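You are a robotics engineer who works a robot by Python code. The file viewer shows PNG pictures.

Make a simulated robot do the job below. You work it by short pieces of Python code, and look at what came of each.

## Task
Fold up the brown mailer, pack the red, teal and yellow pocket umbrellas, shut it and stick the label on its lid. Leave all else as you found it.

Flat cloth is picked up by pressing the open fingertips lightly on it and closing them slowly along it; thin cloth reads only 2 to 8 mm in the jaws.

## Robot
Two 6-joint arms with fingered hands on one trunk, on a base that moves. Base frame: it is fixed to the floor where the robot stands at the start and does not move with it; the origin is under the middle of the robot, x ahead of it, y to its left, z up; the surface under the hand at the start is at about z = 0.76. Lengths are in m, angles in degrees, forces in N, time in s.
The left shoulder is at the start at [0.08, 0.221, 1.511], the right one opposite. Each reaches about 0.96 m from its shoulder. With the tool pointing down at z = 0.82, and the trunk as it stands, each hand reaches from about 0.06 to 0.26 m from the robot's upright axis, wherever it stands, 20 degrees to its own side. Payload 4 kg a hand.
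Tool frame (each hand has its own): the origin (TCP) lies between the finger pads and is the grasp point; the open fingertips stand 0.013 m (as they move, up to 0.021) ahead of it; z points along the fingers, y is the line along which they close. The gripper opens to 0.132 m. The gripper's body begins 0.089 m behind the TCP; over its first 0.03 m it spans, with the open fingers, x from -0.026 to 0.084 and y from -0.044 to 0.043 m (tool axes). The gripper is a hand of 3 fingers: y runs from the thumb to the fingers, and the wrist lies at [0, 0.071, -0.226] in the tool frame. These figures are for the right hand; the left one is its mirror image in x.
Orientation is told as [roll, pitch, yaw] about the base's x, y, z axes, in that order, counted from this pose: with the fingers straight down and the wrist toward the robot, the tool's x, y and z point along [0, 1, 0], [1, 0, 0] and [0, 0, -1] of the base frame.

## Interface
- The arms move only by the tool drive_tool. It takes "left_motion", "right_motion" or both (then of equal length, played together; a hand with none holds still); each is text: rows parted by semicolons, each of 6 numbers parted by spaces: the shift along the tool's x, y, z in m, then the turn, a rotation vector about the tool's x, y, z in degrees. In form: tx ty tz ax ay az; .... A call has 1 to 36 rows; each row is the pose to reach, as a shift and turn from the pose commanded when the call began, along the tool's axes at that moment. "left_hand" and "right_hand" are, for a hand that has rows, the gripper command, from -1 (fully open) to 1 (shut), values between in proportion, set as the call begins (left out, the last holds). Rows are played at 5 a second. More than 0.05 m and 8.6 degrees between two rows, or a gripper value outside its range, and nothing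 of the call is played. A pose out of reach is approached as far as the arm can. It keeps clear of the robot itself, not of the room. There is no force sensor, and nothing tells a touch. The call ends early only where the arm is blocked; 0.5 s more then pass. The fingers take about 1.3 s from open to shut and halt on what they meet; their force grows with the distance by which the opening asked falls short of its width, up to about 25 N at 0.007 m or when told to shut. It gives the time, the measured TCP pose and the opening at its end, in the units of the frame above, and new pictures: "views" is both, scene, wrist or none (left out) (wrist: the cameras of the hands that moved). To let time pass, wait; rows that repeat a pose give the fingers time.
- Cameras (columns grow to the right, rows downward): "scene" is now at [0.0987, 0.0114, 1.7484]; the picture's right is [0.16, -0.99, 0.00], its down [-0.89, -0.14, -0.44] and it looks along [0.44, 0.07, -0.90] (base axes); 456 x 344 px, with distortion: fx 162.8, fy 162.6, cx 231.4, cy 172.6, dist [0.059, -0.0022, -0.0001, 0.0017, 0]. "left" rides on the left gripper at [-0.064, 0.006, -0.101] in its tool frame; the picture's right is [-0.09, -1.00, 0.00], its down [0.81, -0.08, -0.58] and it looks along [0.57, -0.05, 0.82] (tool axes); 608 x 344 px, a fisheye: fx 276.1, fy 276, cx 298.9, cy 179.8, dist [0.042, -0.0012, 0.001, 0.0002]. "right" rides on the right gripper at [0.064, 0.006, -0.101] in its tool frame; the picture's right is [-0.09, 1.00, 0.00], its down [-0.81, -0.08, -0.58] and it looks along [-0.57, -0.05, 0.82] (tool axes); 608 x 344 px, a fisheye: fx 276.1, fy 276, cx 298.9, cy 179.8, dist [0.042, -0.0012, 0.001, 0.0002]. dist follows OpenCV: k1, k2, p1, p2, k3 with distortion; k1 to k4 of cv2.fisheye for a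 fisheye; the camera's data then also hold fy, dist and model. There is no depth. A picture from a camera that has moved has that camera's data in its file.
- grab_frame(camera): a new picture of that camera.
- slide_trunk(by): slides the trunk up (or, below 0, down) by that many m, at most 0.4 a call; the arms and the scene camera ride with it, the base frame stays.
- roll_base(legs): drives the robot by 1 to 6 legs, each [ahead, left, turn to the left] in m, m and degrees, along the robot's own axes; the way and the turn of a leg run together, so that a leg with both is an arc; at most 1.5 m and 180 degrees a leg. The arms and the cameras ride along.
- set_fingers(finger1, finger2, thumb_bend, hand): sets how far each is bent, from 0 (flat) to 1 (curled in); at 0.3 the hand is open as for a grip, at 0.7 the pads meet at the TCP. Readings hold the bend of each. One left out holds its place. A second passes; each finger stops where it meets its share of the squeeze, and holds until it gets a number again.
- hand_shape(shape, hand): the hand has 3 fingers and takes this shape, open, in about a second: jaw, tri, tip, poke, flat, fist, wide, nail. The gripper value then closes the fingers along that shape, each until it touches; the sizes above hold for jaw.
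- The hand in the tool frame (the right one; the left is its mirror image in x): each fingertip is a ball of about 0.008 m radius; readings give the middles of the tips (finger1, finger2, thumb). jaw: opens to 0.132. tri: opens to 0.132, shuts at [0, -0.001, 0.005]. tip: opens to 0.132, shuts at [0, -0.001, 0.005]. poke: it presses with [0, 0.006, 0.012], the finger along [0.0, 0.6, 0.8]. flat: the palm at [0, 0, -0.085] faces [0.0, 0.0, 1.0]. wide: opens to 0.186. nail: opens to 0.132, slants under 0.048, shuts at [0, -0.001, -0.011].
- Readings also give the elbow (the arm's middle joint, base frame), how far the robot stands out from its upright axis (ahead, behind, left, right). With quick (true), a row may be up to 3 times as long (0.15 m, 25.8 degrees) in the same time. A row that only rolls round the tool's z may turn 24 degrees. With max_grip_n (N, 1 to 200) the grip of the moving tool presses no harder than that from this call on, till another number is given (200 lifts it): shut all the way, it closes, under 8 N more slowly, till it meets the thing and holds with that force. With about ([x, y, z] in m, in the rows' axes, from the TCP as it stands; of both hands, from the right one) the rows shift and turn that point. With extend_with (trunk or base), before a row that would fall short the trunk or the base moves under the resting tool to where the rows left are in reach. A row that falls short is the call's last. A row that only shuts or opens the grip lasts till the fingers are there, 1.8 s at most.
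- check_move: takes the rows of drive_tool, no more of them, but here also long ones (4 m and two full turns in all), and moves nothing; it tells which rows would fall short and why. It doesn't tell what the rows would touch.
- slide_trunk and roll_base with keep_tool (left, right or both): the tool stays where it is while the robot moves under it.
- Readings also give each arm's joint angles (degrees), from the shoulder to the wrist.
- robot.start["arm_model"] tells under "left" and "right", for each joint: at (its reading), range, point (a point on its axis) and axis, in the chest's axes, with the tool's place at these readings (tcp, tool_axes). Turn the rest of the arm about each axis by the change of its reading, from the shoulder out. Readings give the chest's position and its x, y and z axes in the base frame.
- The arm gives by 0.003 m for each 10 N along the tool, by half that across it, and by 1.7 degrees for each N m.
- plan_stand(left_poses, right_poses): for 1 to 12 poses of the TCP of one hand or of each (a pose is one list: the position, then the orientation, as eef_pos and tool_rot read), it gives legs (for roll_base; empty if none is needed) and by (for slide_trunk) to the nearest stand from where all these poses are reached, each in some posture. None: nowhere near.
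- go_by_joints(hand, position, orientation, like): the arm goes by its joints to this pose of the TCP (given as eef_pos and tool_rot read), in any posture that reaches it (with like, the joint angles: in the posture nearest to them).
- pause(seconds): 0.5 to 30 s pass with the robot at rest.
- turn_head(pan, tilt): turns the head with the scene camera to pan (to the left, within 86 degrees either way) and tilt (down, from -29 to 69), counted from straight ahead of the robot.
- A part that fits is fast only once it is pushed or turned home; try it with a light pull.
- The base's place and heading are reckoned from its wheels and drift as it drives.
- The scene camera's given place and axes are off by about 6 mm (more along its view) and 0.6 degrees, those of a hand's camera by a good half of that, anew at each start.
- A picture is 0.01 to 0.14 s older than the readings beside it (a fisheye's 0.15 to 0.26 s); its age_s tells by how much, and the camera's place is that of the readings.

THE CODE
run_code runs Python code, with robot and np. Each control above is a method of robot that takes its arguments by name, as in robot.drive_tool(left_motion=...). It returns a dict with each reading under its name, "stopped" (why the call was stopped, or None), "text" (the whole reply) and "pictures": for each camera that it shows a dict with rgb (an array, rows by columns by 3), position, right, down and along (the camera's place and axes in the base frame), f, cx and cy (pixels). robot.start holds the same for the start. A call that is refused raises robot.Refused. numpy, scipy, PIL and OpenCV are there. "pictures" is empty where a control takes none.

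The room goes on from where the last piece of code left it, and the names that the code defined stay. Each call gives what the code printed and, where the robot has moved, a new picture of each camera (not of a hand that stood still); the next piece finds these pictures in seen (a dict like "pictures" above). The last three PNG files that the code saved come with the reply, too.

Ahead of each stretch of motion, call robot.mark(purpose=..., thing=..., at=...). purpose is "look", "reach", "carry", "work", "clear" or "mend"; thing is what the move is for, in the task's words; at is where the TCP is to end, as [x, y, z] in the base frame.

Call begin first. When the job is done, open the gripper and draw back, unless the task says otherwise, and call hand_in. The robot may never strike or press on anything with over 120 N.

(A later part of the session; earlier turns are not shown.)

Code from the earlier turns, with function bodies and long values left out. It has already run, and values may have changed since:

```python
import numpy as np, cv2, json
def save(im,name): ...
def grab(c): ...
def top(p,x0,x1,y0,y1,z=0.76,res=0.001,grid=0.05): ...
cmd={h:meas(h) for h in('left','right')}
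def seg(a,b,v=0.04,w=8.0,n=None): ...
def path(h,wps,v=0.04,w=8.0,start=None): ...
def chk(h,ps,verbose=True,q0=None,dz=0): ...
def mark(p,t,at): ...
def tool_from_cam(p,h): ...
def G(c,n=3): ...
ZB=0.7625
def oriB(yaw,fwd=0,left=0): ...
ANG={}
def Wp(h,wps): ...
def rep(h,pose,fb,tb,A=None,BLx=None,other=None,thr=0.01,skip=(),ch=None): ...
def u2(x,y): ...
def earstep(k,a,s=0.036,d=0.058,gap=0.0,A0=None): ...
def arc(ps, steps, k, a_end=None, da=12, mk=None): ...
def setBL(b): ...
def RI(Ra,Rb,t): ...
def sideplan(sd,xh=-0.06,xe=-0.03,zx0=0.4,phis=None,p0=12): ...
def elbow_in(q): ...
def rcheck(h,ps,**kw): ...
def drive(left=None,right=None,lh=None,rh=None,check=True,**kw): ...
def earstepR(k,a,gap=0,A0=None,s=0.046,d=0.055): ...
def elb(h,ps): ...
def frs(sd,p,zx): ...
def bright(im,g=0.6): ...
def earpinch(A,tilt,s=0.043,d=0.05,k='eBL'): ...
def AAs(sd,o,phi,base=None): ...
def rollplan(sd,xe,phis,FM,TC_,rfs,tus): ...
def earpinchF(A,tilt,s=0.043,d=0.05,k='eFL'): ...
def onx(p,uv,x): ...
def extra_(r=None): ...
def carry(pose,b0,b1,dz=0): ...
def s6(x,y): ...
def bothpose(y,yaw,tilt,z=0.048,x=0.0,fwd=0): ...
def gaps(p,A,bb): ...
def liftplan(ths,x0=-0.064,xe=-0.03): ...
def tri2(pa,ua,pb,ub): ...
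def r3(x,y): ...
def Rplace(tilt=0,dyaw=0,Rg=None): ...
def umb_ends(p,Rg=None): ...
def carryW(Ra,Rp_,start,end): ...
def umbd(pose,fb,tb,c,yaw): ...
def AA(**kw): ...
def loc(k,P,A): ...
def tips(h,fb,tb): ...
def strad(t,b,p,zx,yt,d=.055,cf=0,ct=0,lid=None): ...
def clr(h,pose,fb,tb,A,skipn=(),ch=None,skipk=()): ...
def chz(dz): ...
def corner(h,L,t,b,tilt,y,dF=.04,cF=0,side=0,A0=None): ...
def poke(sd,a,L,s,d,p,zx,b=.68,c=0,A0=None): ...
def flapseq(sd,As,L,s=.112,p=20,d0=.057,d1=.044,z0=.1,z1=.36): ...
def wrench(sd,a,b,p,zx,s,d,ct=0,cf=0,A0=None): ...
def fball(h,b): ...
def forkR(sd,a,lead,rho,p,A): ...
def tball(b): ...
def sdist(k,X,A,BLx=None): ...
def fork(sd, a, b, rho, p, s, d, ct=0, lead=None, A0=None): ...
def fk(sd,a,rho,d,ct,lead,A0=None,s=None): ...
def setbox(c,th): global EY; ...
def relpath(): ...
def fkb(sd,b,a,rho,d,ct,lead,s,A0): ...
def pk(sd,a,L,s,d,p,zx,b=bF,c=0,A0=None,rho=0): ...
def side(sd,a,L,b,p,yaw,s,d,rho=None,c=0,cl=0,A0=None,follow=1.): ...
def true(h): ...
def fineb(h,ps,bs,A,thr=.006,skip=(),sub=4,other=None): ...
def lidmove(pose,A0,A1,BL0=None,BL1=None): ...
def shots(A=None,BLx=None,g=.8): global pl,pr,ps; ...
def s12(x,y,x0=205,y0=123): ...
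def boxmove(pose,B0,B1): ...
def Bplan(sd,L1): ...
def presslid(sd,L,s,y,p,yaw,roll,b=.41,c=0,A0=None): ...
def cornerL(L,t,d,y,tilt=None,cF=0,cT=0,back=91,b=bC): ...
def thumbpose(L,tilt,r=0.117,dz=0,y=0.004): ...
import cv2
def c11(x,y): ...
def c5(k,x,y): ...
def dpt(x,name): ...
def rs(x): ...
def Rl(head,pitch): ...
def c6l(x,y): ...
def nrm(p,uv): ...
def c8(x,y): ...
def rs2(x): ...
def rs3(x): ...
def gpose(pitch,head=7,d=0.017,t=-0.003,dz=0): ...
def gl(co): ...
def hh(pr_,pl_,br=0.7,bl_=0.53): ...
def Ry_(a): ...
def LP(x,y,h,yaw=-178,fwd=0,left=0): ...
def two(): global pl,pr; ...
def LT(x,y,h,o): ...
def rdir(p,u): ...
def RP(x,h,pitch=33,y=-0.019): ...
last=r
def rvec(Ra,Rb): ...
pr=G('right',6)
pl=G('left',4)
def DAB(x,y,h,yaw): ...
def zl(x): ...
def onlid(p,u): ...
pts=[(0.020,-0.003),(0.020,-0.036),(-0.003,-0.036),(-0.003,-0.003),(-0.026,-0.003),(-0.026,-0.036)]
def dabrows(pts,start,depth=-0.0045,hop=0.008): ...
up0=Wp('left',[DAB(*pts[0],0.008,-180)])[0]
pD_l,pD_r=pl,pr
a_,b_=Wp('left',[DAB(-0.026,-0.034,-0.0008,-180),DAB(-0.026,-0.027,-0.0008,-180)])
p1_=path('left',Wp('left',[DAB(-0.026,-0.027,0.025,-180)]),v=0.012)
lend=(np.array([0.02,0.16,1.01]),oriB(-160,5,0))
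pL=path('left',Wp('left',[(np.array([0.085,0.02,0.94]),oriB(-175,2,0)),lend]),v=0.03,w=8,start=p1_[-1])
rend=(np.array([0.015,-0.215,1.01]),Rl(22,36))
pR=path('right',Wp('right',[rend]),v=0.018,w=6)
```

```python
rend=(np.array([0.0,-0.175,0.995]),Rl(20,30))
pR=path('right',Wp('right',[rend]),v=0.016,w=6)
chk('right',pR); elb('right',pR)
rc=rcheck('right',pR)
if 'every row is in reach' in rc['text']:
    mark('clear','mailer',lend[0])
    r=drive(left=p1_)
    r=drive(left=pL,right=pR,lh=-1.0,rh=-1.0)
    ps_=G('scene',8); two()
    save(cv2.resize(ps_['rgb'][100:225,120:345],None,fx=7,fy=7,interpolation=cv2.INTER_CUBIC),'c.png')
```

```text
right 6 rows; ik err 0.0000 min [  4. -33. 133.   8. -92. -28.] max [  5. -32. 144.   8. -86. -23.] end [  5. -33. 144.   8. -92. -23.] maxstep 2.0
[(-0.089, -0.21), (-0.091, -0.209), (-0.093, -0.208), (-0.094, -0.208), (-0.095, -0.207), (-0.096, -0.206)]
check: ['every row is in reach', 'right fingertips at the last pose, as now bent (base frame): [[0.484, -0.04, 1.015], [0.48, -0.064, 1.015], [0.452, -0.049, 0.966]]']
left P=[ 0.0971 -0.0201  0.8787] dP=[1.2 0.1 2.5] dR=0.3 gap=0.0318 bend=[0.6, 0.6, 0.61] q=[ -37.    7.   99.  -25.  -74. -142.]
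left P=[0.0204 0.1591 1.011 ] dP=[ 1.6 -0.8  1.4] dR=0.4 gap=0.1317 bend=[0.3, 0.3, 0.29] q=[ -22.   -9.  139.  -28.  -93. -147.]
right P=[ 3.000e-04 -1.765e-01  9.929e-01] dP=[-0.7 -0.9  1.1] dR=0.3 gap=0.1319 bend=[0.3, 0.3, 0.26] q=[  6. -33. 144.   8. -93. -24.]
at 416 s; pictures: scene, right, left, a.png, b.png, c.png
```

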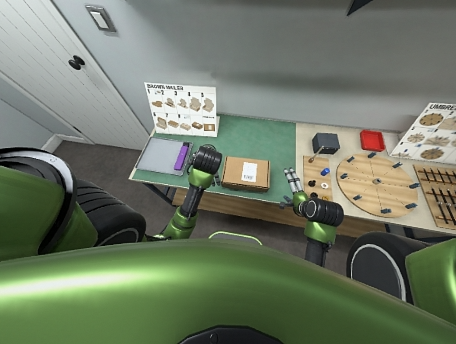

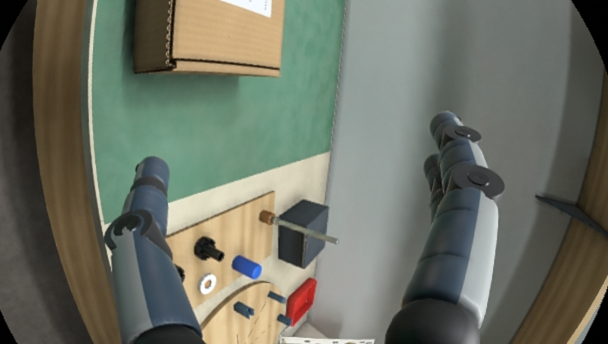

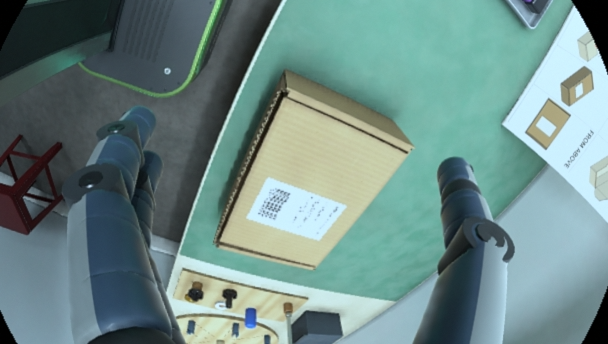

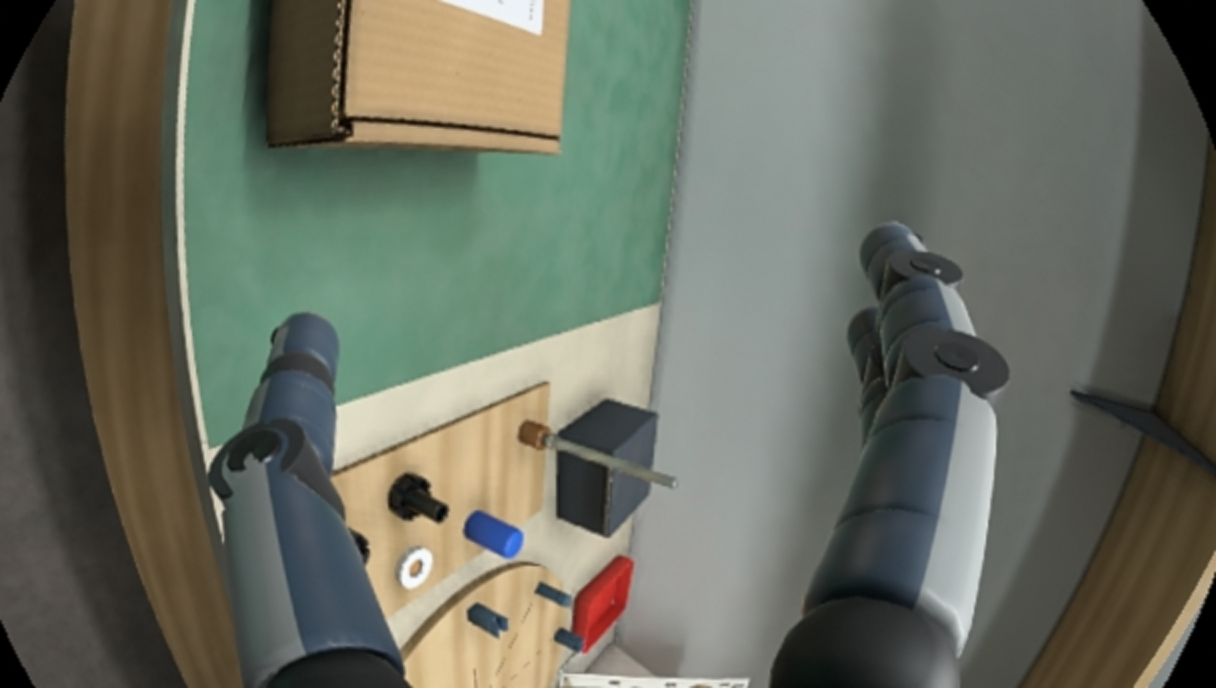

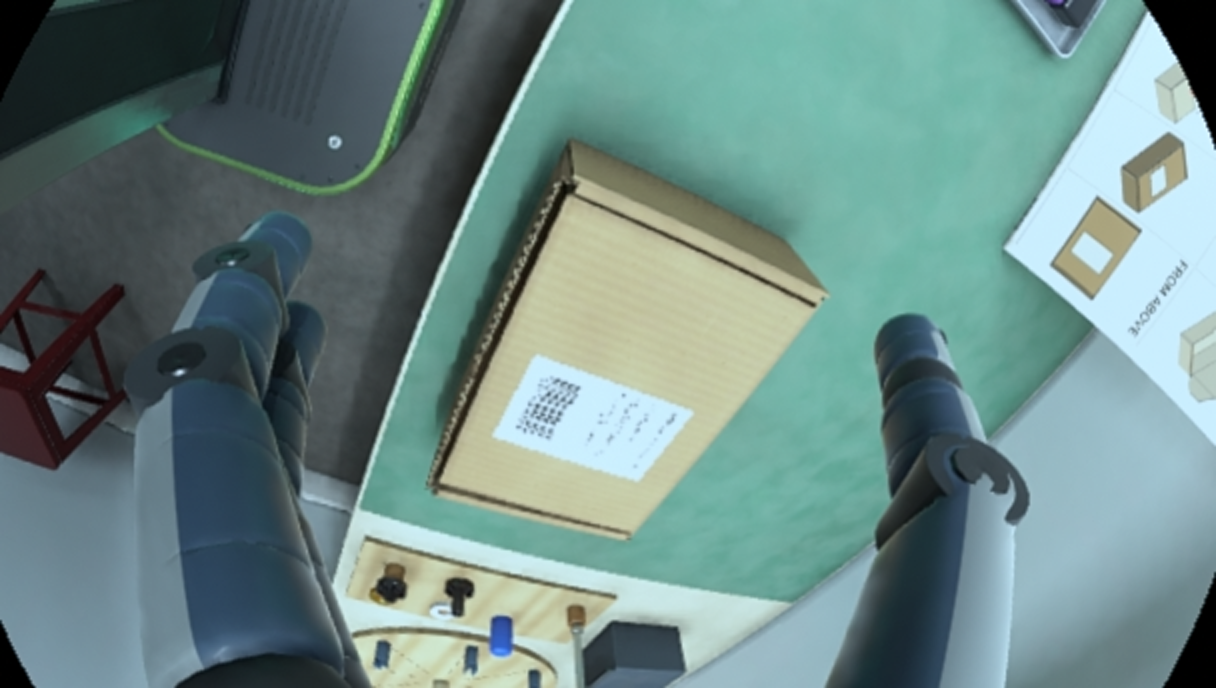

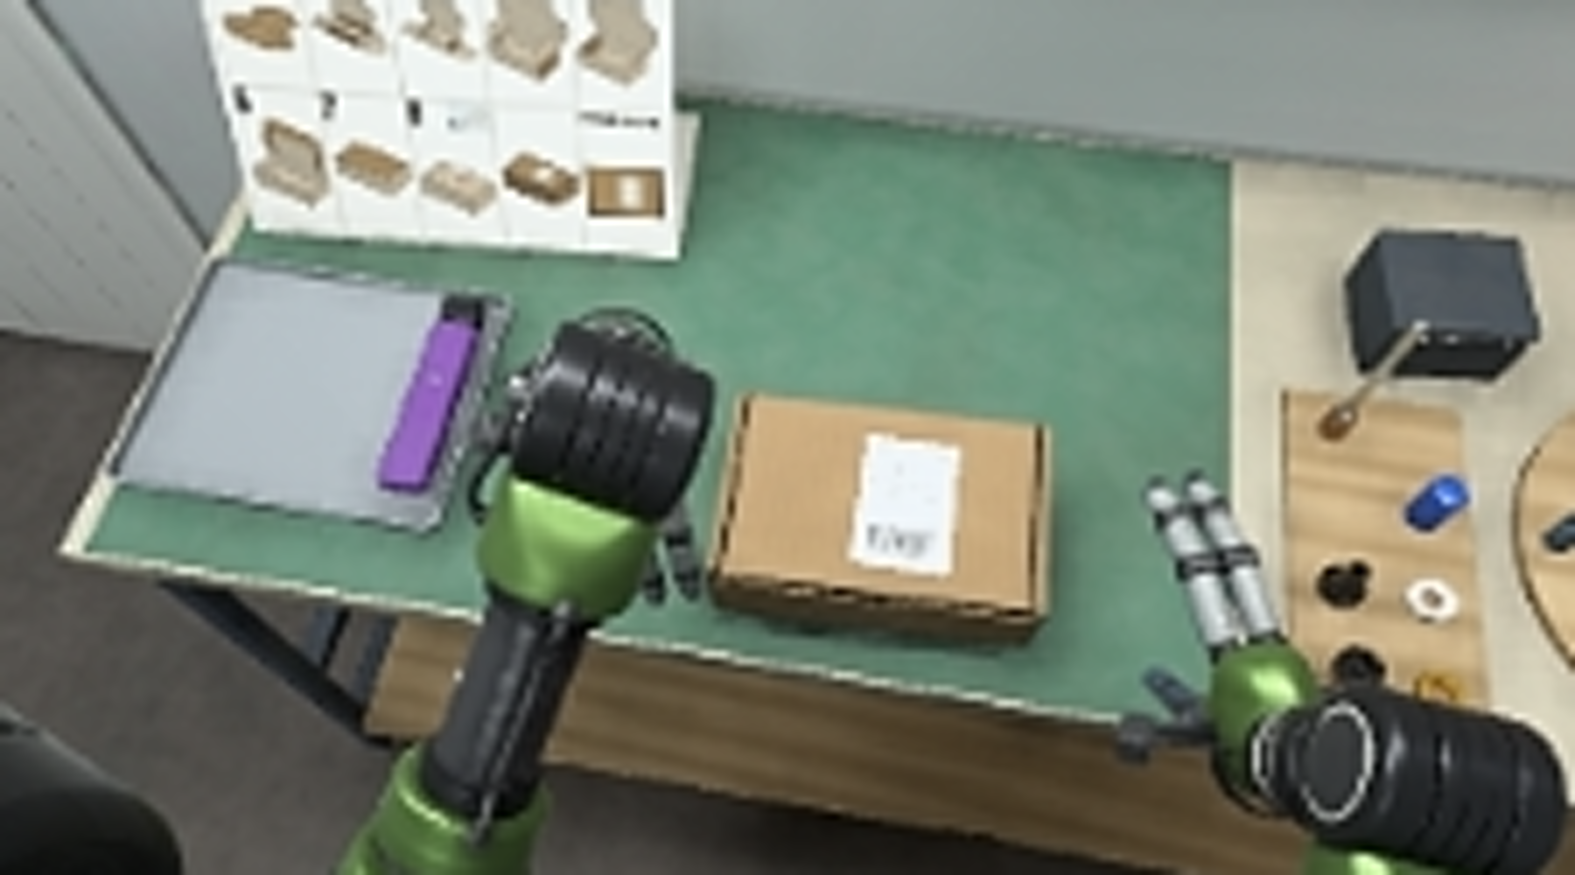

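```python
p_a=pl; p_b=pr
r=robot.pause(seconds=3); last=r
two()
print('label corners',[onlid(pl,u2(*u)) for u in [(536,353),(694,411),(640,482),(492,436)]])
print('change', np.abs(pl['rgb'].astype(float)-p_a['rgb']).mean(), np.abs(pr['rgb'][:80,130:290].astype(float)-p_b['rgb'][:80,130:290]).max())
save(cv2.resize(np.vstack([p_['rgb'][0:90,120:300] for p_ in (p_b,pr)]),None,fx=6,fy=6,interpolation=cv2.INTER_CUBIC),'a.png')
save(cv2.resize(pl['rgb'][60:280,200:430],None,fx=5,fy=5,interpolation=cv2.INTER_CUBIC),'b.png')
```

```text
label corners [array([-0.0615,  0.024 ,  0.076 ]), array([0.0536, 0.0215, 0.078 ]), array([ 0.0548, -0.0563,  0.078 ]), array([-0.0628, -0.0531,  0.076 ])]
change 5.884253238474092 56.0
at 419 s; pictures: scene, a.png, b.png
```

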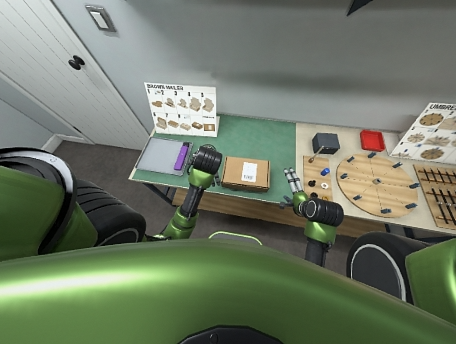

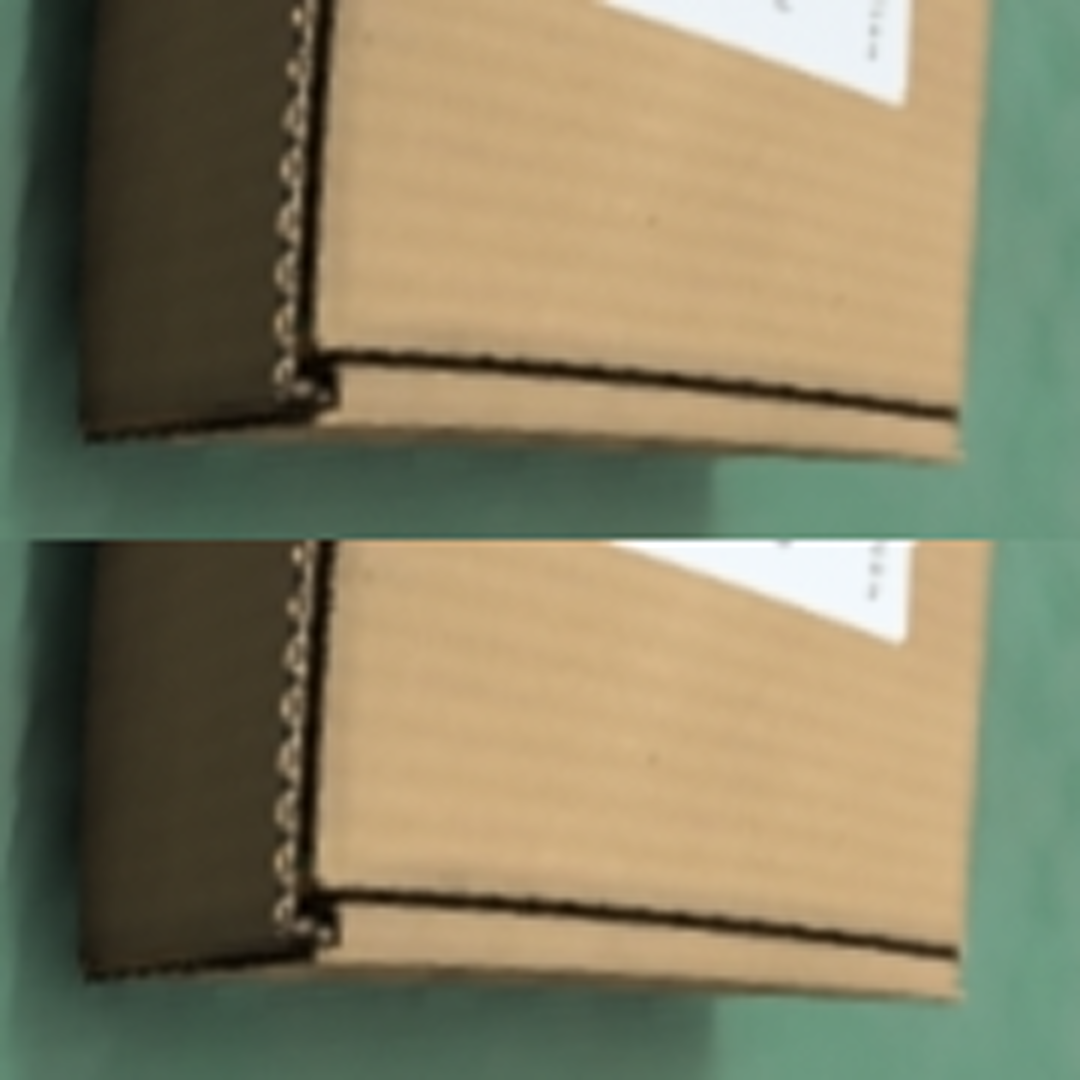

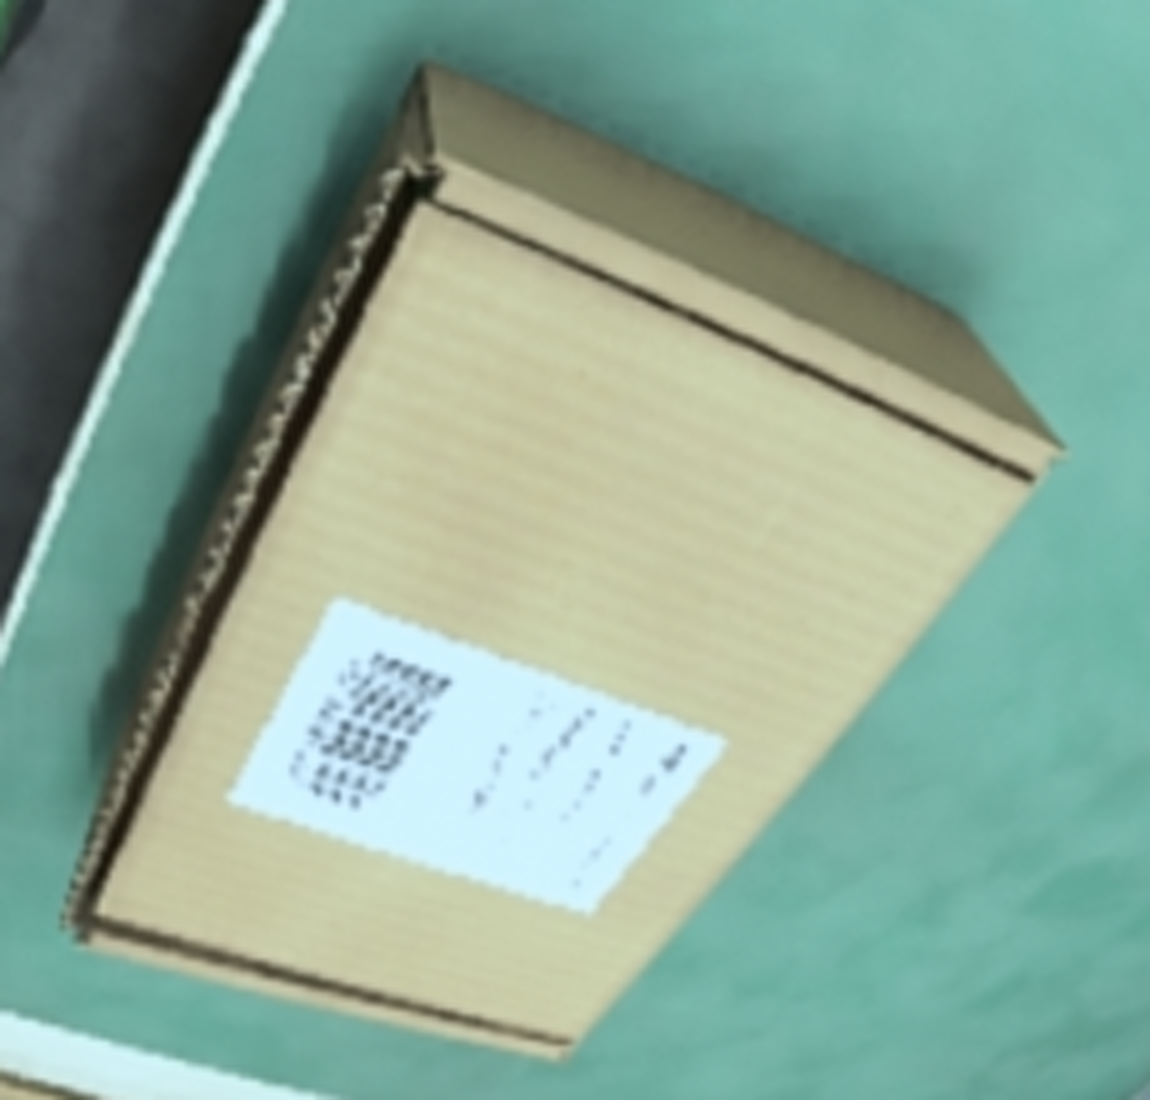

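Request:
hand_in()

```text
Handed in.
```

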